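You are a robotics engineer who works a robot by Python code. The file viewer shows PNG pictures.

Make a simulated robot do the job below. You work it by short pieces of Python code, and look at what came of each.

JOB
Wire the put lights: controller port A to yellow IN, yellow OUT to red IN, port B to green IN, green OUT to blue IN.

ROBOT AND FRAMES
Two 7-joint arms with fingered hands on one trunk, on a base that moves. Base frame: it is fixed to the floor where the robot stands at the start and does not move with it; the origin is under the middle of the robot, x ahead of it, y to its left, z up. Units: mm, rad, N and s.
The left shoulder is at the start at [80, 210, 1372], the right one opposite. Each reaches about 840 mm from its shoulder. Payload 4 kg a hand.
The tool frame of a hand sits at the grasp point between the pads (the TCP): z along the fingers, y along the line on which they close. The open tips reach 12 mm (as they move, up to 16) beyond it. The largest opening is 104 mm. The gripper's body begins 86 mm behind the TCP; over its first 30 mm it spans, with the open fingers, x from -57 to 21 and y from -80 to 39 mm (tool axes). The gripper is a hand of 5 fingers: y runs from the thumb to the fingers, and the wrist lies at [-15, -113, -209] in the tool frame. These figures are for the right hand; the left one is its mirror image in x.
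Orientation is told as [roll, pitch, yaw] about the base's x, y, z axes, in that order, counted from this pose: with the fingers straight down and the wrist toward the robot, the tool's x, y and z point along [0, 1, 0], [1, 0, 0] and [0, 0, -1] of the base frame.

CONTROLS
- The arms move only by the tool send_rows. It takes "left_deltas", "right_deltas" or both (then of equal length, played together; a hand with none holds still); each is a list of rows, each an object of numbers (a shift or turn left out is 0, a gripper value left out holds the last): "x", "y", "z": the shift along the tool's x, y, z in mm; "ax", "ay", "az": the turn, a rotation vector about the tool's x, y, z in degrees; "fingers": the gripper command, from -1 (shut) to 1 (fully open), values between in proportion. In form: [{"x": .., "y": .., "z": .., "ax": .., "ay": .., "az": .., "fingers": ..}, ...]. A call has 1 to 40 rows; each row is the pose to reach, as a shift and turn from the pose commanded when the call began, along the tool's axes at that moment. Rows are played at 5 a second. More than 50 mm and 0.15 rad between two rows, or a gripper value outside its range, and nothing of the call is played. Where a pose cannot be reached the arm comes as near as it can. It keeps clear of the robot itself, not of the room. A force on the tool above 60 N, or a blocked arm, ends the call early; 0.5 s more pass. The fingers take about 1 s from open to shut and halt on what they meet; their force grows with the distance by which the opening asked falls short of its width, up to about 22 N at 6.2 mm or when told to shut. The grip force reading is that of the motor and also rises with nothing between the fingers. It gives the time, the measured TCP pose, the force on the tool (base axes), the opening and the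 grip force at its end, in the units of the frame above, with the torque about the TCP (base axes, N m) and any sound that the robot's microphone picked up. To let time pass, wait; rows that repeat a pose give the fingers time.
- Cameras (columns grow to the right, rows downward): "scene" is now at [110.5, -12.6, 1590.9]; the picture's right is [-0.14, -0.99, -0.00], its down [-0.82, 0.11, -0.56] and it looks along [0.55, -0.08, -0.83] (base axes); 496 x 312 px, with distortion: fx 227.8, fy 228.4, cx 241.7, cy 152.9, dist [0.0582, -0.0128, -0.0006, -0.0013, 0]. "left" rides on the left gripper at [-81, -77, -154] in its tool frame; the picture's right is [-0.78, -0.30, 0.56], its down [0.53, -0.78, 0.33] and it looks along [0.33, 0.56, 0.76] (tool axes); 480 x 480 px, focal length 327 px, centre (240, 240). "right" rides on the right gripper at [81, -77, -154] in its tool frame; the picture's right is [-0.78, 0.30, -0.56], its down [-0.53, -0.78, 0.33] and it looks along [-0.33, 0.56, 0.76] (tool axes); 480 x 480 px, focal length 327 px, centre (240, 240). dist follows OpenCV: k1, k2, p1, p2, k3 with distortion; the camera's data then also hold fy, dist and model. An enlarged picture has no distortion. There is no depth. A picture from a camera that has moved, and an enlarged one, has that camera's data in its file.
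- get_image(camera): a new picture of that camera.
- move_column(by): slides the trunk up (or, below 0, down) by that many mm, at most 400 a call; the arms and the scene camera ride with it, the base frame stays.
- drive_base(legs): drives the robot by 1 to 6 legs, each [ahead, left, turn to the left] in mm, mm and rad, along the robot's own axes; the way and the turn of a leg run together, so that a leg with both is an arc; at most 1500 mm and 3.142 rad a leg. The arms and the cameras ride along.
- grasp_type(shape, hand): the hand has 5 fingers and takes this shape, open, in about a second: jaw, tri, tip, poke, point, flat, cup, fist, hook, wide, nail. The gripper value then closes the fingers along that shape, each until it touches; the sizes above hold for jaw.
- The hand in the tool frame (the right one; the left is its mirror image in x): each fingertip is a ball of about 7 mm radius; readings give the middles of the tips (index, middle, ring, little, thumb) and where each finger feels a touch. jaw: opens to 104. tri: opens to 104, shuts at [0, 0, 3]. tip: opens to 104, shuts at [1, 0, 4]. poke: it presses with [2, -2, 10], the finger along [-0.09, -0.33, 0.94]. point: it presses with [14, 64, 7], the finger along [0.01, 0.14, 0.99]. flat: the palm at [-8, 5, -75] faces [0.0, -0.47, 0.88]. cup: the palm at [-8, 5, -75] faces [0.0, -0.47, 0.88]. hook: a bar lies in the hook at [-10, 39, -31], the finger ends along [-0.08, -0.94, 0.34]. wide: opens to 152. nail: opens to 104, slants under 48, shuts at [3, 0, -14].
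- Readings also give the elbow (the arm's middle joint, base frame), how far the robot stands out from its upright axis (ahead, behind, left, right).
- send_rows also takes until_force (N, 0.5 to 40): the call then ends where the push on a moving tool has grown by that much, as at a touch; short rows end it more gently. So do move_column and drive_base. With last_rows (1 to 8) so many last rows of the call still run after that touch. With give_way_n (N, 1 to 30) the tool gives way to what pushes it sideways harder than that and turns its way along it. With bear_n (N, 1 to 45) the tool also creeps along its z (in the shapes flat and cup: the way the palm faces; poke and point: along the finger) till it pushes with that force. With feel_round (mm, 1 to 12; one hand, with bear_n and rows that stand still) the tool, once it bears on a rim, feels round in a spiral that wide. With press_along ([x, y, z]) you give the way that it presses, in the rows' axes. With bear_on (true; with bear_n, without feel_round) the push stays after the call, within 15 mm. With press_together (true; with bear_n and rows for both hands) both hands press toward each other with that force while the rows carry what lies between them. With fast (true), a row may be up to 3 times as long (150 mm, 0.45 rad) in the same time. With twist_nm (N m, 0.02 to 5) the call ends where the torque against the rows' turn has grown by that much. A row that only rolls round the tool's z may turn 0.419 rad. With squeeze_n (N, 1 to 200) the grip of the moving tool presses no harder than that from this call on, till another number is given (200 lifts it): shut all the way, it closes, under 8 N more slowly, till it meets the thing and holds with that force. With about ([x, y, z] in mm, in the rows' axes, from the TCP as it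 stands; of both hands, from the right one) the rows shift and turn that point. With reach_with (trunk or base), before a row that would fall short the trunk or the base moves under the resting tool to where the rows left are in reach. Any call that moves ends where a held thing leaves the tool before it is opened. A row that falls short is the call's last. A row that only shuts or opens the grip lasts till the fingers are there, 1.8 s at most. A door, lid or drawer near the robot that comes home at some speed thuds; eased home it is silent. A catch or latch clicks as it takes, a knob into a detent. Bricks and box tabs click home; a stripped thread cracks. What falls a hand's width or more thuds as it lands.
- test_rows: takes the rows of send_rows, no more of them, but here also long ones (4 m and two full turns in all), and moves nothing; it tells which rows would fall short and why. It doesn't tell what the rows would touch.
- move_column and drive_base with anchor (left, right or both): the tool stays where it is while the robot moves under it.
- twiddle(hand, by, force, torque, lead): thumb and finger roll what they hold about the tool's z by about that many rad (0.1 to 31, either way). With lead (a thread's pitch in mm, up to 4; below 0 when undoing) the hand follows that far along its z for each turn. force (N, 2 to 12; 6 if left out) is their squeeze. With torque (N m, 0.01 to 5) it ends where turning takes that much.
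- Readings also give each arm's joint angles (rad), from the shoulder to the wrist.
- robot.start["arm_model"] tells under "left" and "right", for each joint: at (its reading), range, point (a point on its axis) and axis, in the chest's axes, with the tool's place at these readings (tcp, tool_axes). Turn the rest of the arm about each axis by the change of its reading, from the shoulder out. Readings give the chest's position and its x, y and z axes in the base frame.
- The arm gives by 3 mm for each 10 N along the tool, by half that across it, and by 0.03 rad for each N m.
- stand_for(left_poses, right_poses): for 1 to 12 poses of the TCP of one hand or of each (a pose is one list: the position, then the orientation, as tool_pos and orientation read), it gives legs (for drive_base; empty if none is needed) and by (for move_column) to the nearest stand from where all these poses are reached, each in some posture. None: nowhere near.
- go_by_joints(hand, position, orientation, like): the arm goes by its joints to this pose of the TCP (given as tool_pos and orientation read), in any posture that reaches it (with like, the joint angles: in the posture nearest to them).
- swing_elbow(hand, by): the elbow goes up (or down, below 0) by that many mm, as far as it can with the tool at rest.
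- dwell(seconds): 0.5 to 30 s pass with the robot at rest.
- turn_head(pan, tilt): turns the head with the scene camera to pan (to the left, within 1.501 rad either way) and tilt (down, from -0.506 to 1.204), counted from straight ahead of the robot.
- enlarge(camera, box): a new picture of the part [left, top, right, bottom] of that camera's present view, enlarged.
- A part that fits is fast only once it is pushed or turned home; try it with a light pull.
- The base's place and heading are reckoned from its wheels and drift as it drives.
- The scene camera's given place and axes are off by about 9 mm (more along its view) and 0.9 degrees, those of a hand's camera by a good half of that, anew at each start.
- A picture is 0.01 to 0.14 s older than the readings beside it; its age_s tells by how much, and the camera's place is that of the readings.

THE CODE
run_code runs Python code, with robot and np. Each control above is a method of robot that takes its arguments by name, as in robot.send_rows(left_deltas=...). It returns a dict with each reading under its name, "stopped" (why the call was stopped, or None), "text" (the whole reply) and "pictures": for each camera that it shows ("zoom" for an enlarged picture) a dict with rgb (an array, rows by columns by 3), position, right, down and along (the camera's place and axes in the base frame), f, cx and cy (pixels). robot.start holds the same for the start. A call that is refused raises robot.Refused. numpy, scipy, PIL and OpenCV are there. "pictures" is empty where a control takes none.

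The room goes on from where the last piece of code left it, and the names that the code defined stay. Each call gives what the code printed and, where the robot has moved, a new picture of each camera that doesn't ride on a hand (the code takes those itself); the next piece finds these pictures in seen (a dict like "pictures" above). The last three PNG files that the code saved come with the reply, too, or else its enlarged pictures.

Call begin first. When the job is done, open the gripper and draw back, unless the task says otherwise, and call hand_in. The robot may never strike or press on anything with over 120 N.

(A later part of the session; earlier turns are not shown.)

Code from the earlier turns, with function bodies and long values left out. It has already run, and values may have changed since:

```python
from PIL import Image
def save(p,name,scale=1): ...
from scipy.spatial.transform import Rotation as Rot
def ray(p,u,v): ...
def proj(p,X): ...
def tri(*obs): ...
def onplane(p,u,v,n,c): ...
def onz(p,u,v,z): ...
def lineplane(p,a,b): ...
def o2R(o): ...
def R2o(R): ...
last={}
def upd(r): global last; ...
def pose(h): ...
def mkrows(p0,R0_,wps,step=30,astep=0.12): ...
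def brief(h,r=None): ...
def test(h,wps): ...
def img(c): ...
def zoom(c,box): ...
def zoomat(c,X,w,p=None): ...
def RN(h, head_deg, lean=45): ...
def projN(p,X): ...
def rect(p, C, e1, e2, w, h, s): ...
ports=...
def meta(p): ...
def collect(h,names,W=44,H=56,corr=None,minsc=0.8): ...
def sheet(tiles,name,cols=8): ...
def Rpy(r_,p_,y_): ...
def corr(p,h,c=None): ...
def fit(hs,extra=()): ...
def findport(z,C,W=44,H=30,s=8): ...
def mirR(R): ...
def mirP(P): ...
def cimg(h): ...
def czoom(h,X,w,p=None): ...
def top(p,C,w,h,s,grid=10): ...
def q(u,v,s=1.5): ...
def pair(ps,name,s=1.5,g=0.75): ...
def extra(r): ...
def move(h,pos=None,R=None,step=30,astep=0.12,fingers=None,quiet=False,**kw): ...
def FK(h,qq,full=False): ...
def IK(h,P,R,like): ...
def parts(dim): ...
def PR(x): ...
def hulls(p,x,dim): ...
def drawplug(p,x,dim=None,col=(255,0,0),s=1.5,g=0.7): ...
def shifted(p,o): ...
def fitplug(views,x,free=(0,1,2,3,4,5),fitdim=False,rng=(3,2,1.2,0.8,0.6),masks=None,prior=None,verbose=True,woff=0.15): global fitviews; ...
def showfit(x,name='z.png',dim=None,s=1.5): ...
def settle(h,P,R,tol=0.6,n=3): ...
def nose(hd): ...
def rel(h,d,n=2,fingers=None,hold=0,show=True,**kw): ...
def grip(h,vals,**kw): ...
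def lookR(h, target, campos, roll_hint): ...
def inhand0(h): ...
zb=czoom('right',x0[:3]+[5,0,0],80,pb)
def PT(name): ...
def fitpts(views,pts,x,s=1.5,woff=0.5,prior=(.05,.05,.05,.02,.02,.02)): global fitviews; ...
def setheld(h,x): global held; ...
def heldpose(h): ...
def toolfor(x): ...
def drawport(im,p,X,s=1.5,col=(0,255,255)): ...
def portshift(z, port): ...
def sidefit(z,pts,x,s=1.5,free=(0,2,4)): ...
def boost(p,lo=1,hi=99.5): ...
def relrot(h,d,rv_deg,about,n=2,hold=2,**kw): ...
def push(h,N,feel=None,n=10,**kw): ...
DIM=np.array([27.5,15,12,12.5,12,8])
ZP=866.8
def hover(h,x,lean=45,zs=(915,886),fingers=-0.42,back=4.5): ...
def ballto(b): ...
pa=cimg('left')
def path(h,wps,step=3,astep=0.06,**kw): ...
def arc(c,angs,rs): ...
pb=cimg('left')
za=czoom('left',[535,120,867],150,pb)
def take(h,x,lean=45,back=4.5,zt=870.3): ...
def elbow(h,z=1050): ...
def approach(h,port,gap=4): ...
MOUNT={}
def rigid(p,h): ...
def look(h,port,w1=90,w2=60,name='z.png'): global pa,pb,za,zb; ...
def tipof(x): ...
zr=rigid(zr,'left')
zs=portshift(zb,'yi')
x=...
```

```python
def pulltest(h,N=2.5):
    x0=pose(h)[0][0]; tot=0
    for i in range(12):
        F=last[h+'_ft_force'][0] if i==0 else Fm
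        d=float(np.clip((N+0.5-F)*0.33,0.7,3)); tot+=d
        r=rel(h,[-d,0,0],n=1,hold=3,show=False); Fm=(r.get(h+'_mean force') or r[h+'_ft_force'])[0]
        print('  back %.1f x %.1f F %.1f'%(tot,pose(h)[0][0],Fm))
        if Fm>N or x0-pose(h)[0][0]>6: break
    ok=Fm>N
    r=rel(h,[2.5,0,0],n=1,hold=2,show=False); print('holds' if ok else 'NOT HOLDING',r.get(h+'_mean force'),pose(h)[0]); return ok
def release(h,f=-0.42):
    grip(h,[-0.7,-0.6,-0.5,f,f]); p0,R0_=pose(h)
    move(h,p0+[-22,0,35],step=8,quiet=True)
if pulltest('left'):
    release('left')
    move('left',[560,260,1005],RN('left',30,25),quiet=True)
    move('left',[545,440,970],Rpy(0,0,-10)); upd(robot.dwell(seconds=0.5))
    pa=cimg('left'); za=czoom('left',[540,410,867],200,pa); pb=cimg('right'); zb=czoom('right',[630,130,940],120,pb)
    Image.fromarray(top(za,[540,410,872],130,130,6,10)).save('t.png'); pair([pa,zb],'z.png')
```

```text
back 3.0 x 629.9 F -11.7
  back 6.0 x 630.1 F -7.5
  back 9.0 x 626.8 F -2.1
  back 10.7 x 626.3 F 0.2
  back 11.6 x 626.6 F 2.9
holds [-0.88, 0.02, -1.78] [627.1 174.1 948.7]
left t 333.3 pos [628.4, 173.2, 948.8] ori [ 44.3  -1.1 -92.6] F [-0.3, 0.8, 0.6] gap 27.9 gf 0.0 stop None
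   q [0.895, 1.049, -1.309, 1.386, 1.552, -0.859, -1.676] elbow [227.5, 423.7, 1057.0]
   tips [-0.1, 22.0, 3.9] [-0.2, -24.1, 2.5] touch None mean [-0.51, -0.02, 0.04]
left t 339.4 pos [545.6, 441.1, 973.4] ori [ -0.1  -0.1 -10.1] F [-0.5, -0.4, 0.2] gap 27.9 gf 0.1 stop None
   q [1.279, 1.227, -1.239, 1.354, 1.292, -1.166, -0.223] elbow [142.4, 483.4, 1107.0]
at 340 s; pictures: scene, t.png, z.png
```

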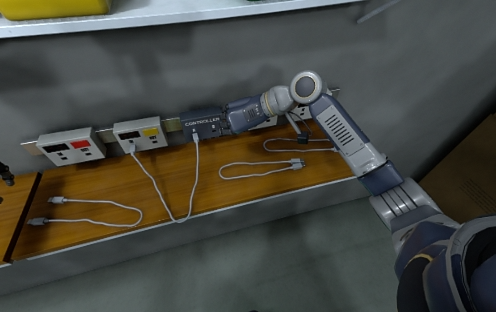

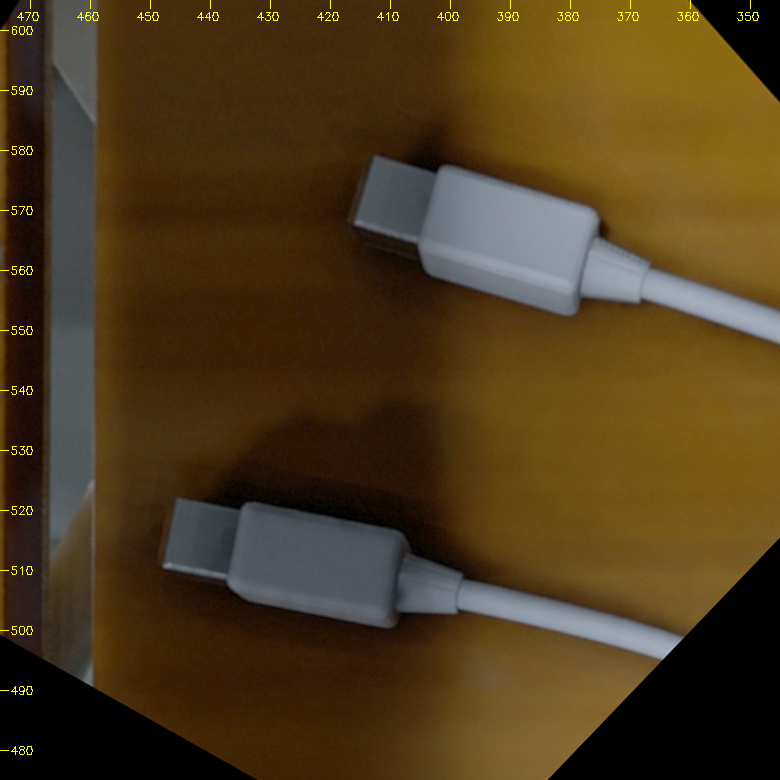

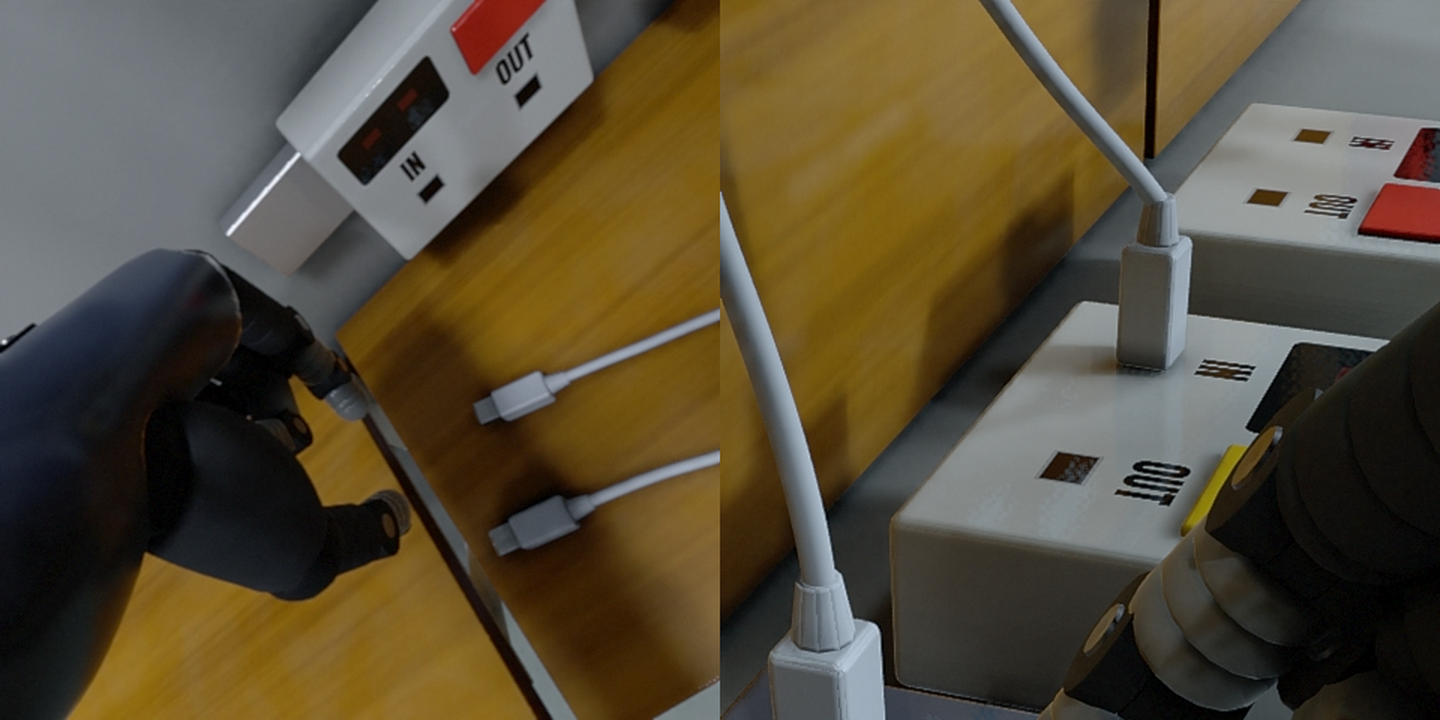

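```python
xp=fitplug([za],[566.5,389.5,ZP,73,0,0],free=(0,1,3))
move('right',[585,-140,1010],RN('right',20,48),quiet=True)
x2=hover('left',xp)
```

```text
plug [566.5 389.8 866.8  72.3   0.    0. ] n 87 med 0.21 off [0. 0.] 
left t 344.7 pos [564.6, 385.2, 885.9] ori [ 44.9   0.1 -17.9] F [0.6, 0.0, 0.3] gap 27.9 gf 0.1 stop None
   q [1.171, 1.035, -1.716, 1.637, 0.105, -1.03, 0.257] elbow [160.8, 454.4, 1060.8]
plug [565.9 390.2 866.8  72.9   0.    0. ] n 58 med 0.11 off [0. 0.]
at 345 s; pictures: scene, z.png
```

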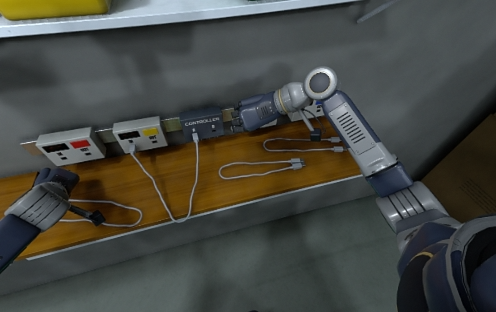

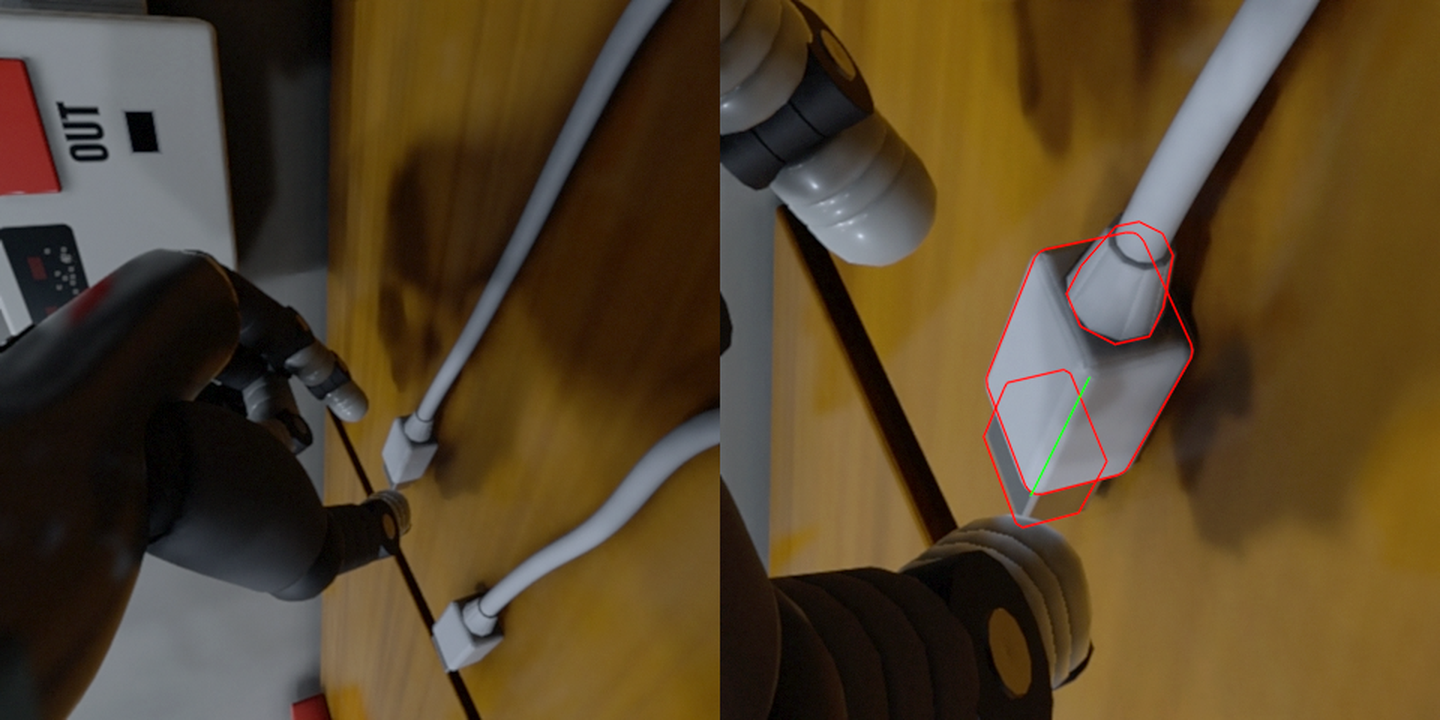

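```python
take('left',x2)
p0,R0_=pose('left')
move('left',p0+[0,0,20],R0_,step=6,quiet=True)
move('left',[585,360,910],RN('left',35,45),step=6,astep=0.08); elbow('left'); upd(robot.dwell(seconds=1))
pa=cimg('left'); z=zoom('scene',[10,125,230,265]); pair([pa],'f.png'); pair([z],'z.png',2.2)
```

```text
left t 345.4 pos [565.4, 386.4, 878.0] ori [ 45.6   0.1 -17. ] F [-0.9, -1.0, 0.3] gap 27.9 gf 0.1 stop None
   q [1.162, 1.012, -1.723, 1.618, 0.066, -1.035, 0.276] elbow [162.7, 453.0, 1057.8]
z [563.8 385.8 871.1] None
left t 349.3 pos [563.7, 385.8, 871.1] ori [ 44.7   0.1 -17.2] F [0.4, -0.6, -0.2] gap 16.4 gf 22.4 stop None
   q [1.164, 1.0, -1.728, 1.607, 0.061, -1.021, 0.279] elbow [163.1, 450.5, 1053.6]
   tips [-2.9, 10.9, 3.0] [0.0, -12.4, 0.6] touch [[-1.1, 7.2, 2.5], None, None, None, [-0.1, -8.6, 1.4]] mean [-0.18, 0.04, 0.26]
left t 352.7 pos [586.7, 360.2, 908.8] ori [ 45.   -0.2 -54.8] F [0.8, 0.8, 0.3] gap 16.4 gf 22.1 stop None
   q [1.239, 1.47, -2.002, 1.587, 0.719, -0.237, -0.199] elbow [160.6, 496.7, 1187.6]
at 355 s; pictures: scene, f.png, z.png
```

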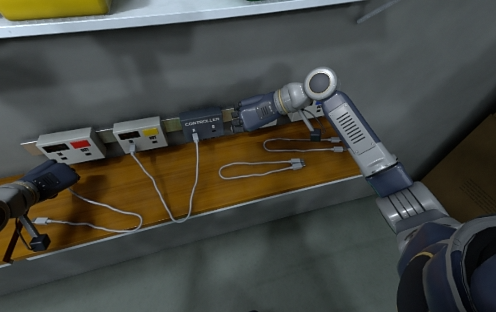

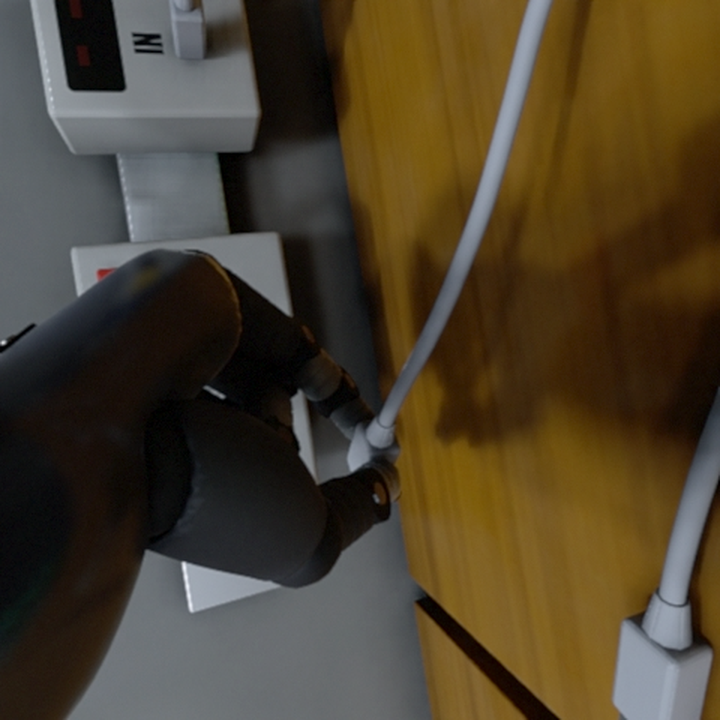

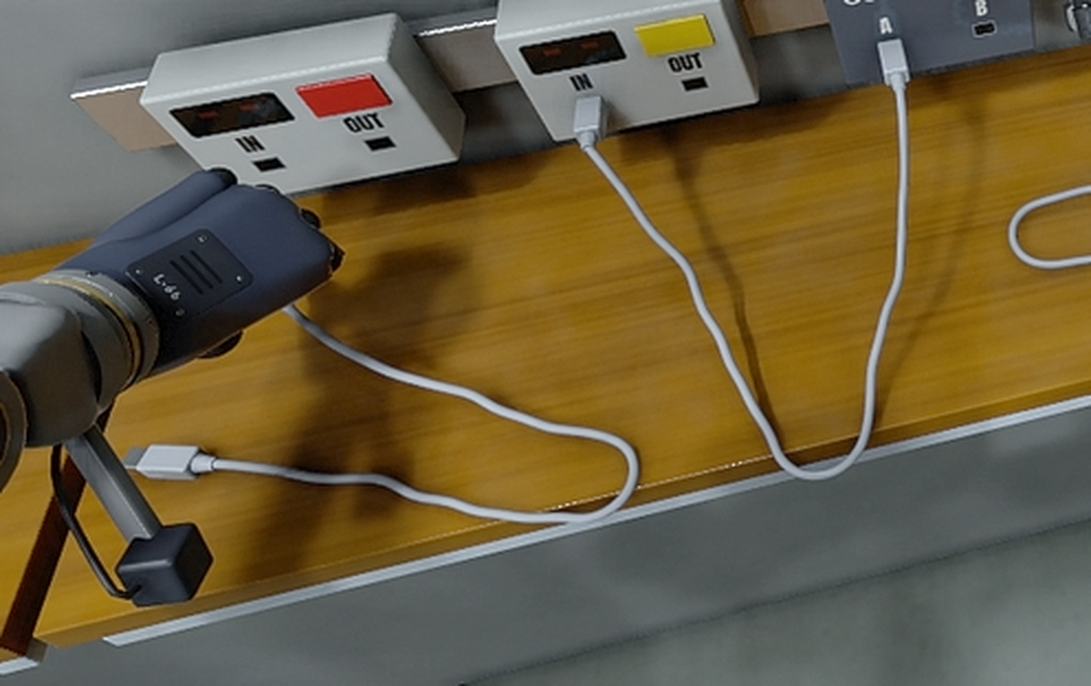

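```python
move('left',[595,300,945],RN('left',25,45),step=6,astep=0.08); upd(robot.dwell(seconds=1))
z1=zoom('scene',[10,125,230,265])
move('left',[590,235,975],RN('left',20,45),step=6,astep=0.08); upd(robot.dwell(seconds=1))
z2=zoom('scene',[10,125,230,265]); pair([z1,z2],'z.png',1.5)
```

```text
left t 357.9 pos [594.0, 297.8, 945.2] ori [ 45.1   0.1 -65.1] F [-0.3, 1.0, -0.2] gap 16.1 gf 22.0 stop None
   q [1.241, 1.103, -1.539, 1.641, 1.112, -0.658, -1.04] elbow [148.8, 469.3, 1077.3]
left t 361.7 pos [590.0, 235.6, 975.1] ori [ 45.2  -0.3 -70.1] F [0.5, 0.2, 0.2] gap 16.3 gf 21.9 stop None
   q [1.141, 1.126, -1.492, 1.731, 1.049, -0.733, -0.92] elbow [171.9, 464.6, 1083.2]
at 363 s; pictures: scene, z.png
```

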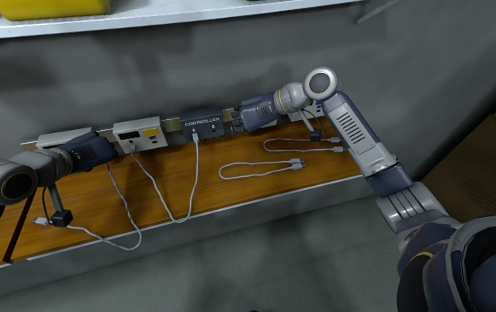

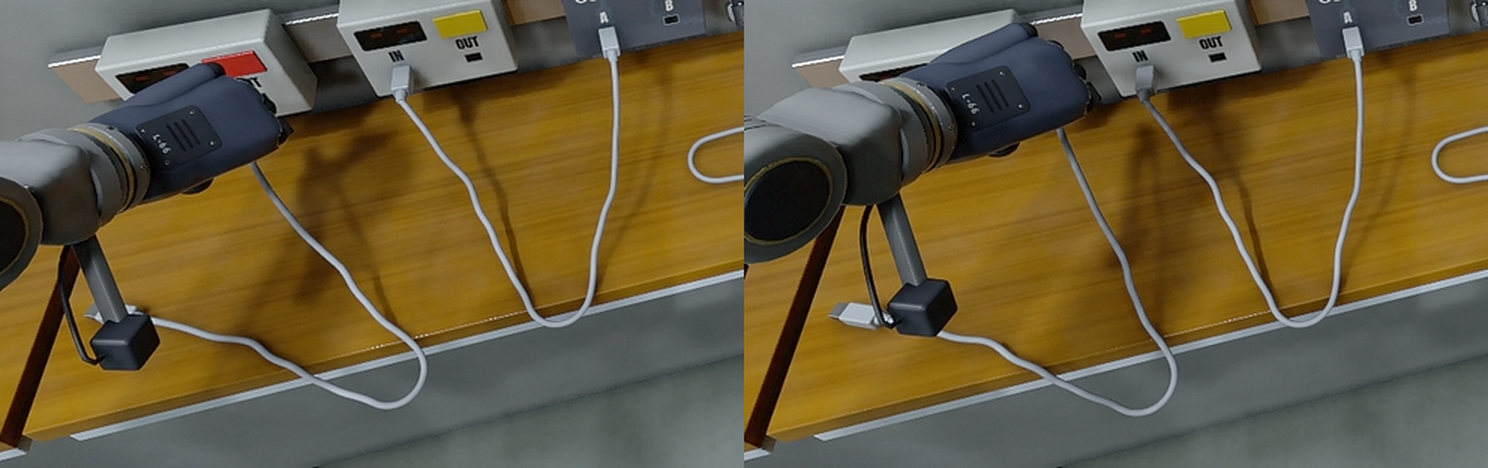

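```python
move('left',[585,170,980],RN('left',10,45),step=6,astep=0.08,quiet=True)
move('left',[585,114,975],RN('left',0,45),step=6,astep=0.08,quiet=True); elbow('left')
move('left',[590,113,947],RN('left',0,45),step=6); upd(robot.dwell(seconds=1))
x0=inhand0('left'); setheld('left',x0)
look('left','yo',w2=80)
```

```text
left t 370.5 pos [591.8, 114.7, 945.1] ori [ 44.6   0.1 -90.1] F [0.3, 1.2, -0.2] gap 16.4 gf 21.2 stop None
   q [0.867, 0.944, -1.344, 1.609, 1.182, -0.836, -1.319] elbow [221.6, 405.0, 1035.1]
held [596.  114.7 942.3  -0.1  -0.4   0.1] port score 0.98 [ 0.   0.8 -0. ]
at 372 s; pictures: scene, z.png
```

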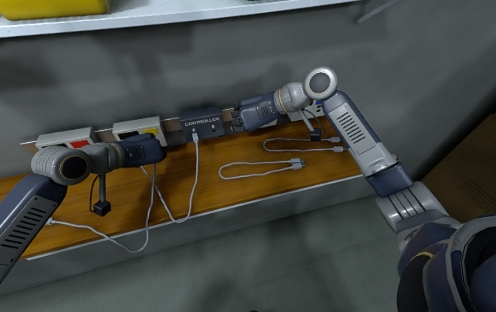

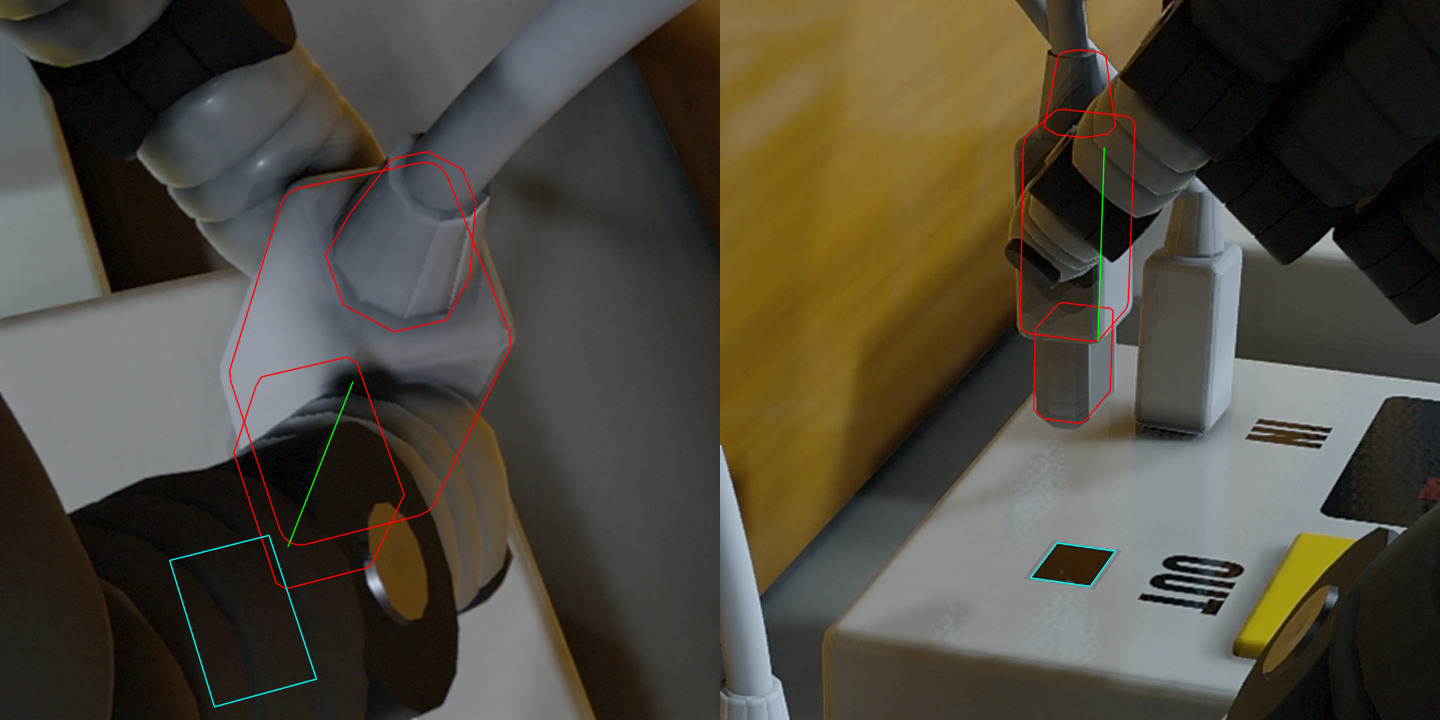

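```python
x=fitpts([za,zb],[dict(rur=(292,192),rdl=(510,338),b=(440,176),fur=(224,368)),dict(fdr=(300,330),fur=(377,338),ful=(410,304),rdr=(297,146),tdr=(315,414),tur=(368,420),tul=(392,388),b=(353,52))],heldpose('left'))
showfit(x,'z2.png'); setheld('left',x)
approach('left','yo')
```

```text
plug [595.8 114.2 942.2   0.5   1.8   0.9] off [ 0.1 -0.2  0.2 -0. ] res [ 0.1 -0.5  0.  -0.1 -0.4  0.5  0.2  0.   0.3  0.2 -0.1  0.1 -0.6  0.2  0.1 -0.7  0.4 -0.2  0.  -0.4  0.1  0.1 -0.3  0.6]
left t 374.8 pos [610.6, 115.4, 947.0] ori [ 42.7  -0.7 -91. ] F [0.9, 0.0, 0.2] gap 16.4 gf 22.2 stop None
   q [0.798, 0.984, -1.292, 1.496, 1.286, -0.855, -1.389] elbow [239.2, 401.9, 1039.9]
held [615.  114.9 943.8  -0.1  -0.3  -0.1] port score 0.72 [ 0.  1. -0.]
at 375 s; pictures: scene, z2.png, z.png
```

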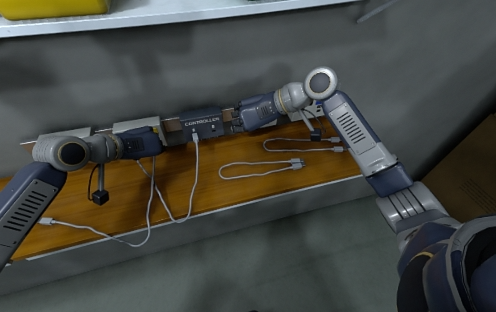

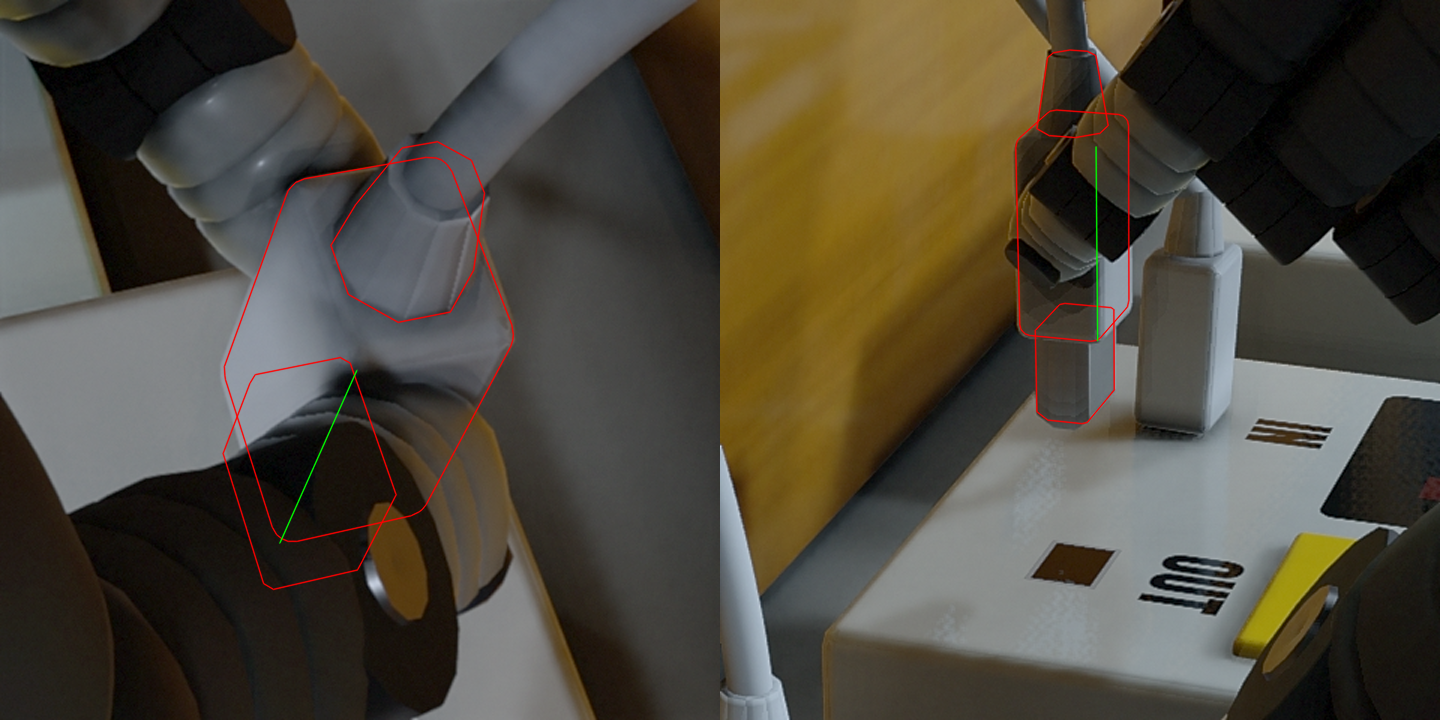

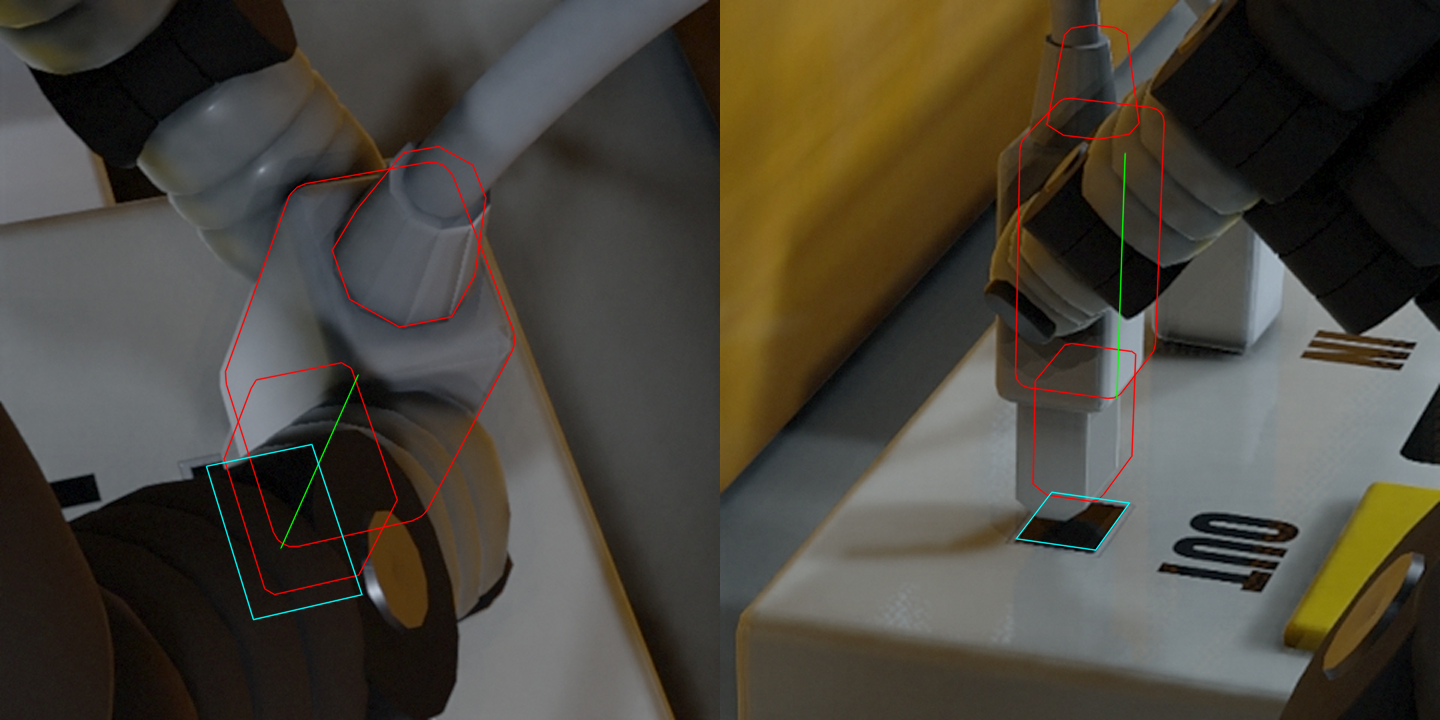

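```python
def insert(h,port):
    R_good=pose(h)[1]
    r=rel(h,[9,0,0],n=9,until_force=4,show=False); brief(h)
    r=push(h,15,feel=2); snap='snap' in r['text']
    if not snap:
        xh=heldpose(h); depth=tipof(xh)[0]-ports[port][0]; print('depth',depth)
        if depth>4:
            rv=np.degrees(Rot.from_matrix(R_good@pose(h)[1].T).as_rotvec())
            relrot(h,[0,0,0],rv,ports[port],hold=1)
            r=push(h,16,n=15); snap='snap' in r['text']
    look(h,port); print('snap',snap); return snap
rel('left',[0,-0.3,0.5],n=1,hold=1,show=False)
ok=insert('left','yo')
```

```text
["stopped in row 9 (left hand): the force on the tool changed by as much as was asked; the commanded pose now lies on the row's line, as far along as the tool got"]
left t 378.5 pos [618.5, 114.5, 948.2] ori [ 42.6  -0.9 -90.8] F [-0.8, 0.5, -0.5] gap 15.4 gf 22.1 stop stopped in row 9 (left hand): the force on the tool changed by as much as was asked; the commanded pose now lies on the row's line, as far along as the tool got
   q [0.775, 0.997, -1.276, 1.463, 1.3, -0.857, -1.401] elbow [244.3, 399.5, 1044.1]
['the left tool went since the first touch: [6.9, -0.7, -0.4]', 'heard: snap', 'stopped in row 10 (left hand): it sank and bears again, or is held from two sides; the commanded pose is now the measured one']
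left t 385.4 pos [629.1, 114.3, 948.5] ori [ 40.9  -1.  -92.2] F [-5.1, 0.0, 0.6] gap 15.9 gf 22.1 stop stopped in row 10 (left hand): it sank and bears again, or is held from two sides; the commanded pose is now the measured one
   q [0.728, 1.018, -1.234, 1.386, 1.368, -0.897, -1.464] elbow [256.0, 393.2, 1050.3]
   tips [-2.9, 10.9, 3.0] [-2.8, -12.6, 1.6] touch [[-2.1, 7.3, 2.3], None, None, None, [-1.1, -7.7, 0.7]] mean [-6.5, -0.7, -0.24]
held [633.1 113.6 945.1  -1.7  -1.9  -0.2] port score 0.51 [0.  6.5 0.4]
snap True
at 386 s; pictures: scene, z.png
```

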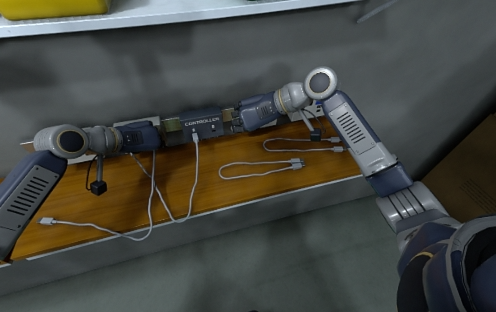

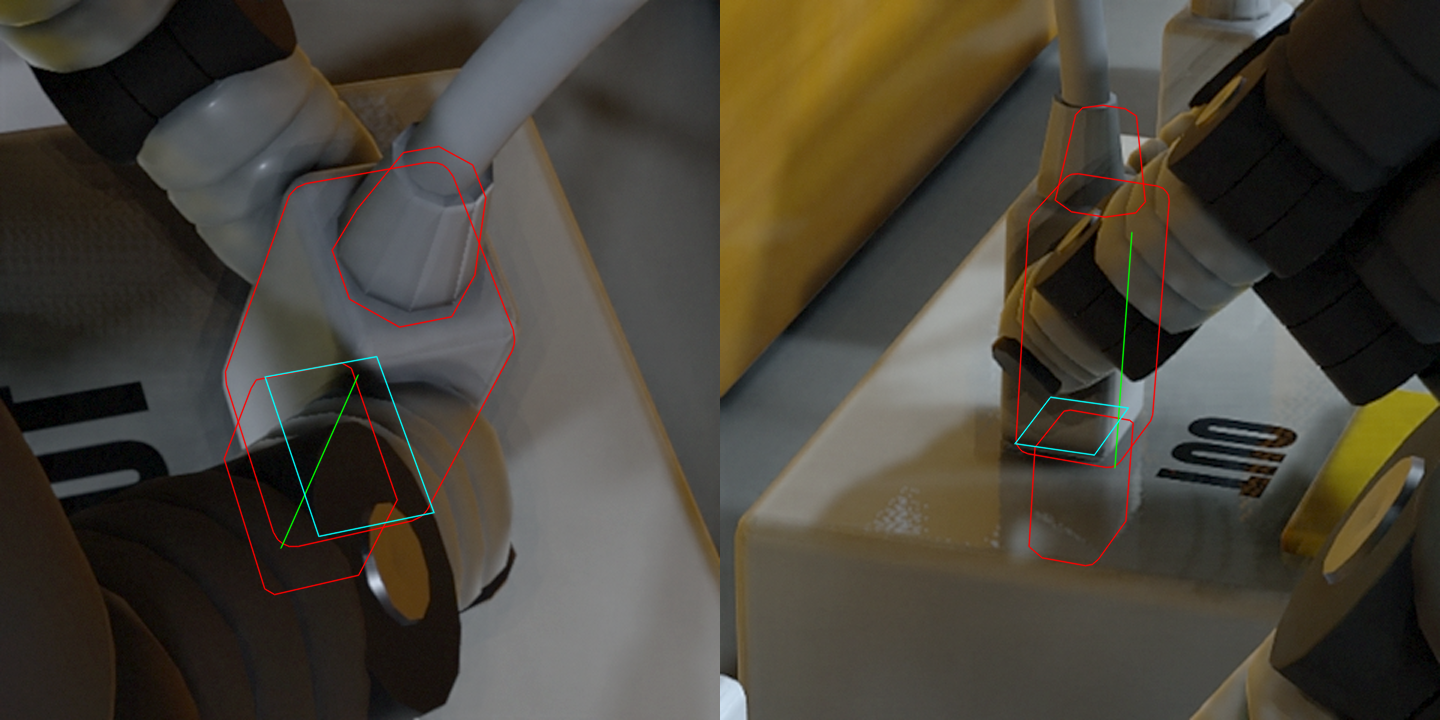

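```python
def survey(h,C,P,R,w=200):
    global pa,za
    move(h,P,R); upd(robot.dwell(seconds=0.5))
    pa=cimg(h); za=czoom(h,C,w,pa)
    Image.fromarray(top(za,[C[0],C[1],872],130,130,6,10)).save('t.png'); pair([pa],'z.png')
if pulltest('left'):
    release('left',-0.45)
    move('left',[575,130,1010],None,quiet=True)
    move('left',[560,260,1010],RN('left',30,25),quiet=True)
    survey('left',[510,380,867],[530,420,965],Rpy(0,0,-10))
```

```text
back 2.3 x 628.7 F -2.0
  back 4.0 x 627.5 F 0.6
  back 4.8 x 627.3 F 2.4
  back 5.5 x 627.0 F 4.0
holds [1.0, -0.72, -2.19] [627.1 114.3 949.4]
left t 392.1 pos [626.6, 114.0, 951.2] ori [ 41.   -0.7 -92.4] F [0.1, 0.1, 0.6] gap 27.6 gf 0.1 stop None
   q [0.735, 1.016, -1.234, 1.396, 1.361, -0.899, -1.459] elbow [253.0, 388.7, 1049.0]
   tips [-0.6, 20.5, 4.0] [0.5, -22.1, 3.1] touch None mean [-0.14, -0.44, -0.5]
left t 399.4 pos [529.0, 419.6, 964.3] ori [  0.1  -0.2 -10.3] F [-0.2, -0.2, 0.0] gap 27.6 gf 0.1 stop None
   q [1.271, 1.061, -1.098, 1.47, 1.11, -1.288, -0.209] elbow [138.5, 461.3, 1056.8]
at 400 s; pictures: scene, t.png, z.png
```

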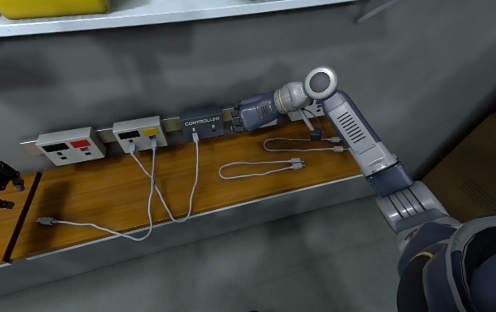

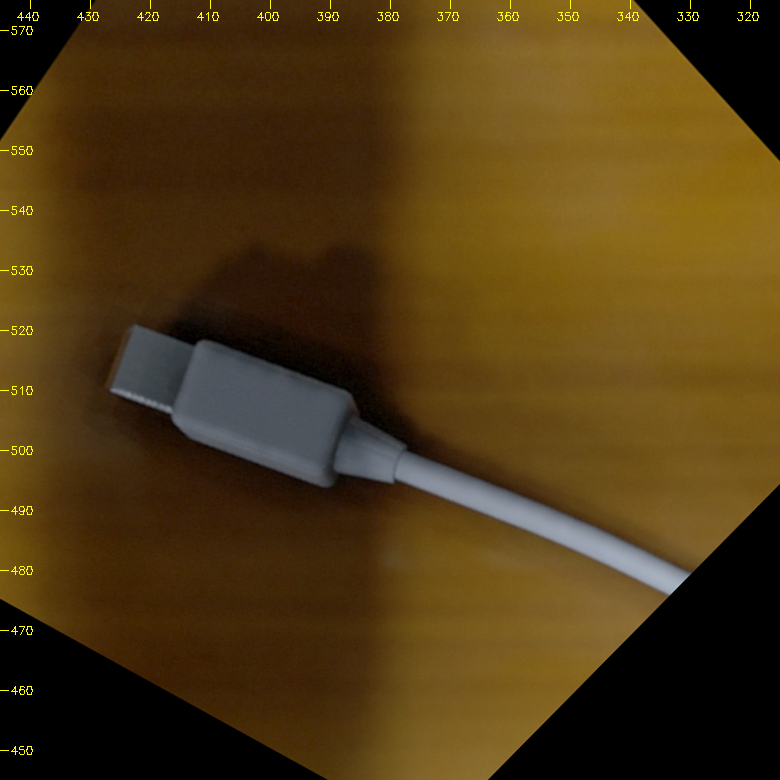

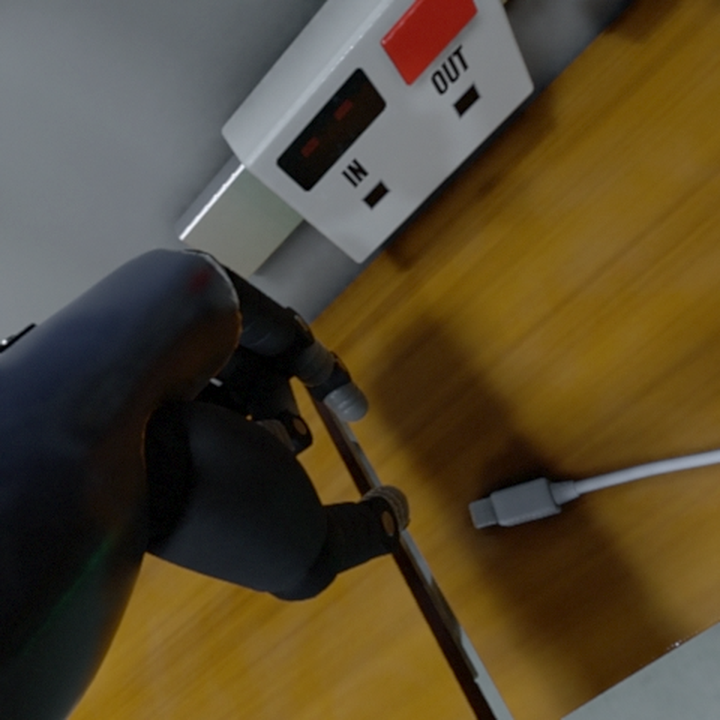

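```python
xp=fitplug([za],[507,400.5,ZP,69,0,0],free=(0,1,3))
x2=hover('left',xp)
```

```text
plug [506.7 400.8 866.8  69.2   0.    0. ] n 88 med 0.17 off [0. 0.] 
left t 403.3 pos [505.2, 395.9, 886.1] ori [ 44.9  -0.2 -20.7] F [0.7, -0.2, -0.3] gap 28.7 gf 0.1 stop None
   q [1.515, 0.757, -1.696, 1.843, 0.042, -0.984, -0.117] elbow [73.3, 418.0, 999.9]
plug [508.6 401.2 866.8  65.4   0.    0. ] n 41 med 0.12 off [0. 0.]
at 403 s; pictures: scene, z.png
```

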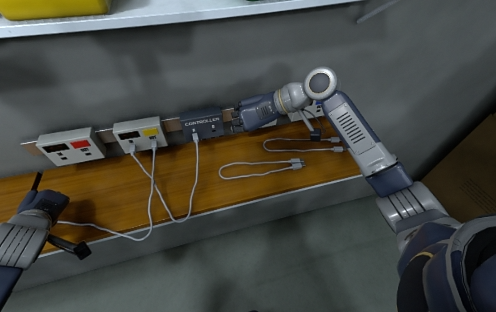

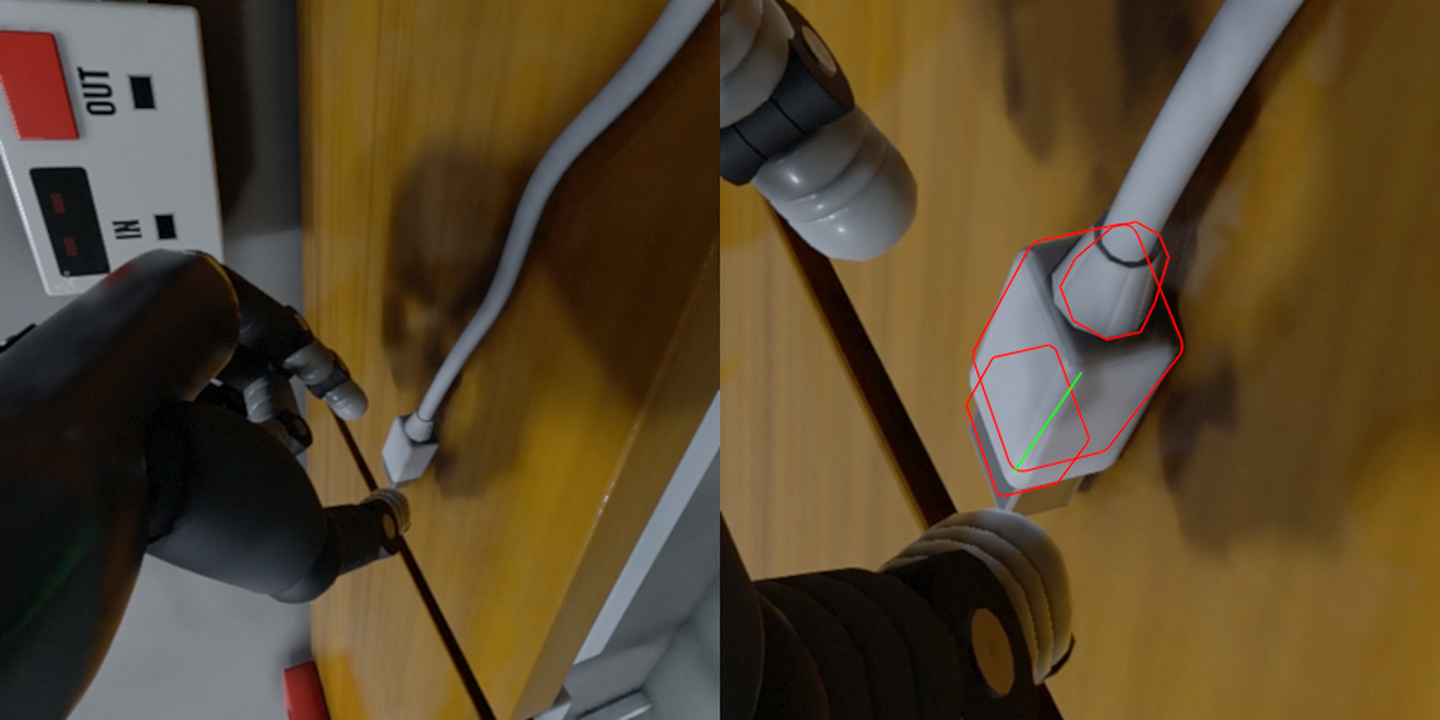

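```python
take('left',xp)
p0,R0_=pose('left')
move('left',p0+[5,0,25],R0_,step=6,quiet=True)
move('left',[560,375,925],RN('left',38,45),step=8,astep=0.08); elbow('left',1030)
move('left',[592,353,947],RN('left',0,45),step=8,astep=0.08); elbow('left',1040); brief('left')
move('right',[585,-110,1025],RN('right',20,45),quiet=True)
move('right',[585,100,1020],RN('right',20,45)); upd(robot.dwell(seconds=0.5))
x0=inhand0('left'); setheld('left',x0)
look('left','ri',w2=80)
```

```text
left t 404.0 pos [503.8, 395.4, 879.9] ori [ 44.7  -0.2 -20.7] F [0.5, 0.0, 0.9] gap 28.7 gf 0.1 stop None
   q [1.522, 0.744, -1.71, 1.831, 0.024, -0.97, -0.112] elbow [69.1, 416.4, 996.4]
z [506.3 398.4 871.6] [[-2.8, 24.8, 12.9], None, None, None, [-3.5, -26.2, 12.4]]
left t 408.4 pos [507.3, 397.1, 871.0] ori [ 45.2  -0.1 -21.3] F [-0.7, -0.9, 1.3] gap 17.2 gf 10.0 stop None
   q [1.529, 0.735, -1.726, 1.803, 0.005, -0.932, -0.113] elbow [69.2, 411.8, 994.7]
   tips [-1.0, 12.9, 3.3] [-0.1, -11.6, 2.0] touch [[-0.5, 8.0, 3.5], None, None, None, [0.4, -6.9, 1.6]] mean [-0.15, -0.41, 1.54]
left t 412.0 pos [561.0, 377.4, 922.7] ori [ 44.8   0.1 -51.7] F [-0.2, -0.2, 0.0] gap 15.9 gf 9.8 stop None
   q [1.415, 1.248, -1.772, 1.688, 0.892, -0.482, -0.628] elbow [104.9, 496.3, 1119.8]
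left t 415.3 pos [592.6, 349.8, 947.0] ori [ 45.   -0.1 -90.2] F [-0.1, 0.0, -0.2] gap 15.5 gf 10.0 stop None
   q [1.211, 1.087, -1.281, 1.246, 1.831, -1.08, -2.089] elbow [153.6, 462.2, 1069.7]
left t 416.4 pos [592.7, 351.8, 946.2] ori [ 44.8  -0.1 -90.2] F [0.6, 0.8, 0.3] gap 15.5 gf 9.7 stop None
   q [1.178, 1.009, -1.145, 1.244, 1.703, -1.166, -2.072] elbow [157.7, 445.1, 1047.0]
right t 420.1 pos [586.2, 98.3, 1019.7] ori [-45.3  -0.2 109.9] F [0.4, 0.4, 0.8] gap 36.9 gf 0.1 stop None
   q [0.211, 1.077, -1.018, 1.367, 1.199, -0.993, -1.337] elbow [329.7, -283.2, 1062.7]
held [596.3 351.8 943.7  -0.1  -0.1  -0.2] port score 0.98 [ 0.  -0.2  1.8]
at 422 s; pictures: scene, z.png
```

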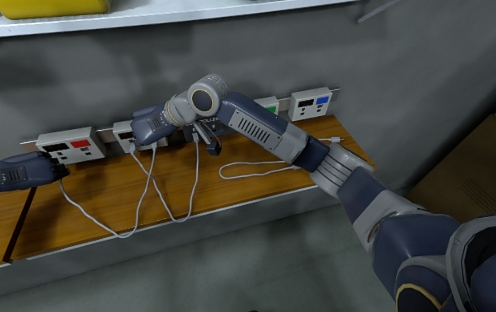

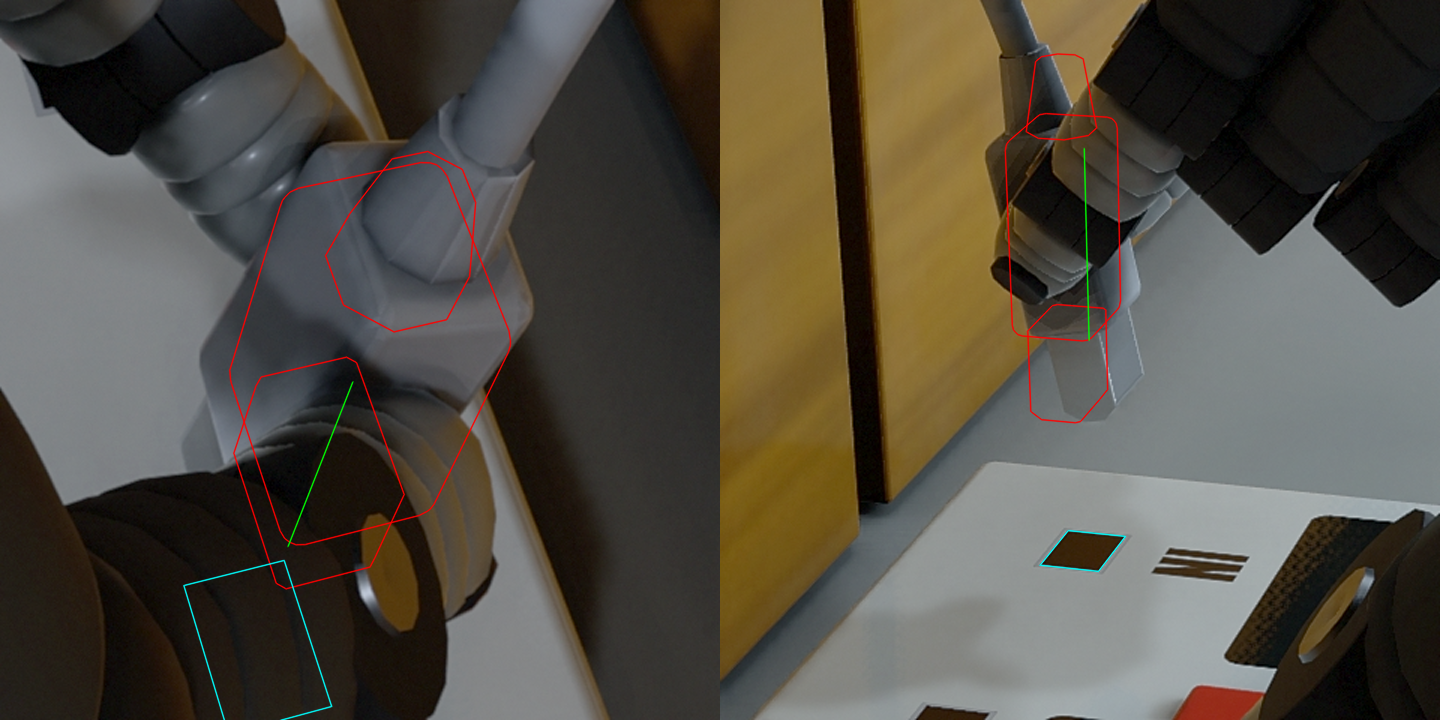

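```python
Rg=RN('left',30,45)
move('left',[565,368,930],Rg,step=8,astep=0.08,quiet=True)
move('left',[562,370,885],Rg,step=8,quiet=True)
r=move('left',[562,370,871],Rg,step=1.5,until_force=4); print(r.get('left_touch'))
z1=czoom('left',pose('left')[0],130)
grip('left',[-0.7,-0.6,-0.55,-0.55,-0.55]); upd(robot.dwell(seconds=1))
pa=rigid(img('left'),'left'); za=rigid(zoomat('left',pose('left')[0],130,pa),'left')
x0=inhand0('left'); x0[2]=ZP
x2=fitplug([za],x0,free=(0,1,3),prior=[.15,.15,.1,.1,.1,.1]); print(x0)
pair([z1,drawplug(za,x2,s=1,g=1)],'z.png')
```

```text
left t 429.2 pos [563.3, 368.6, 871.4] ori [ 45.1   0.1 -60.1] F [0.3, 0.7, 2.8] gap 14.9 gf 15.5 stop None
   q [1.431, 0.716, -1.377, 1.546, 1.084, -0.764, -1.494] elbow [88.7, 405.1, 985.1]
[[-1.0, 8.3, 2.8], None, None, None, [-0.6, -7.7, 3.0]]
left t 431.1 pos [562.9, 368.5, 871.0] ori [ 44.9   0.2 -59.5] F [-0.2, 0.5, -0.3] gap 23.8 gf 0.0 stop None
   q [1.433, 0.71, -1.379, 1.55, 1.068, -0.764, -1.478] elbow [86.1, 404.4, 982.4]
   tips [0.4, 16.3, 2.8] [-0.4, -17.5, 2.2] touch None mean [0.12, 0.26, 0.76]
plug [567.  366.7 866.8  35.9  -0.1   0.1] n 42 med 0.15 off [0. 0.] 
[566.8 370.8 866.8  30.5  -0.1   0.1]
at 432 s; pictures: scene, z.png
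```

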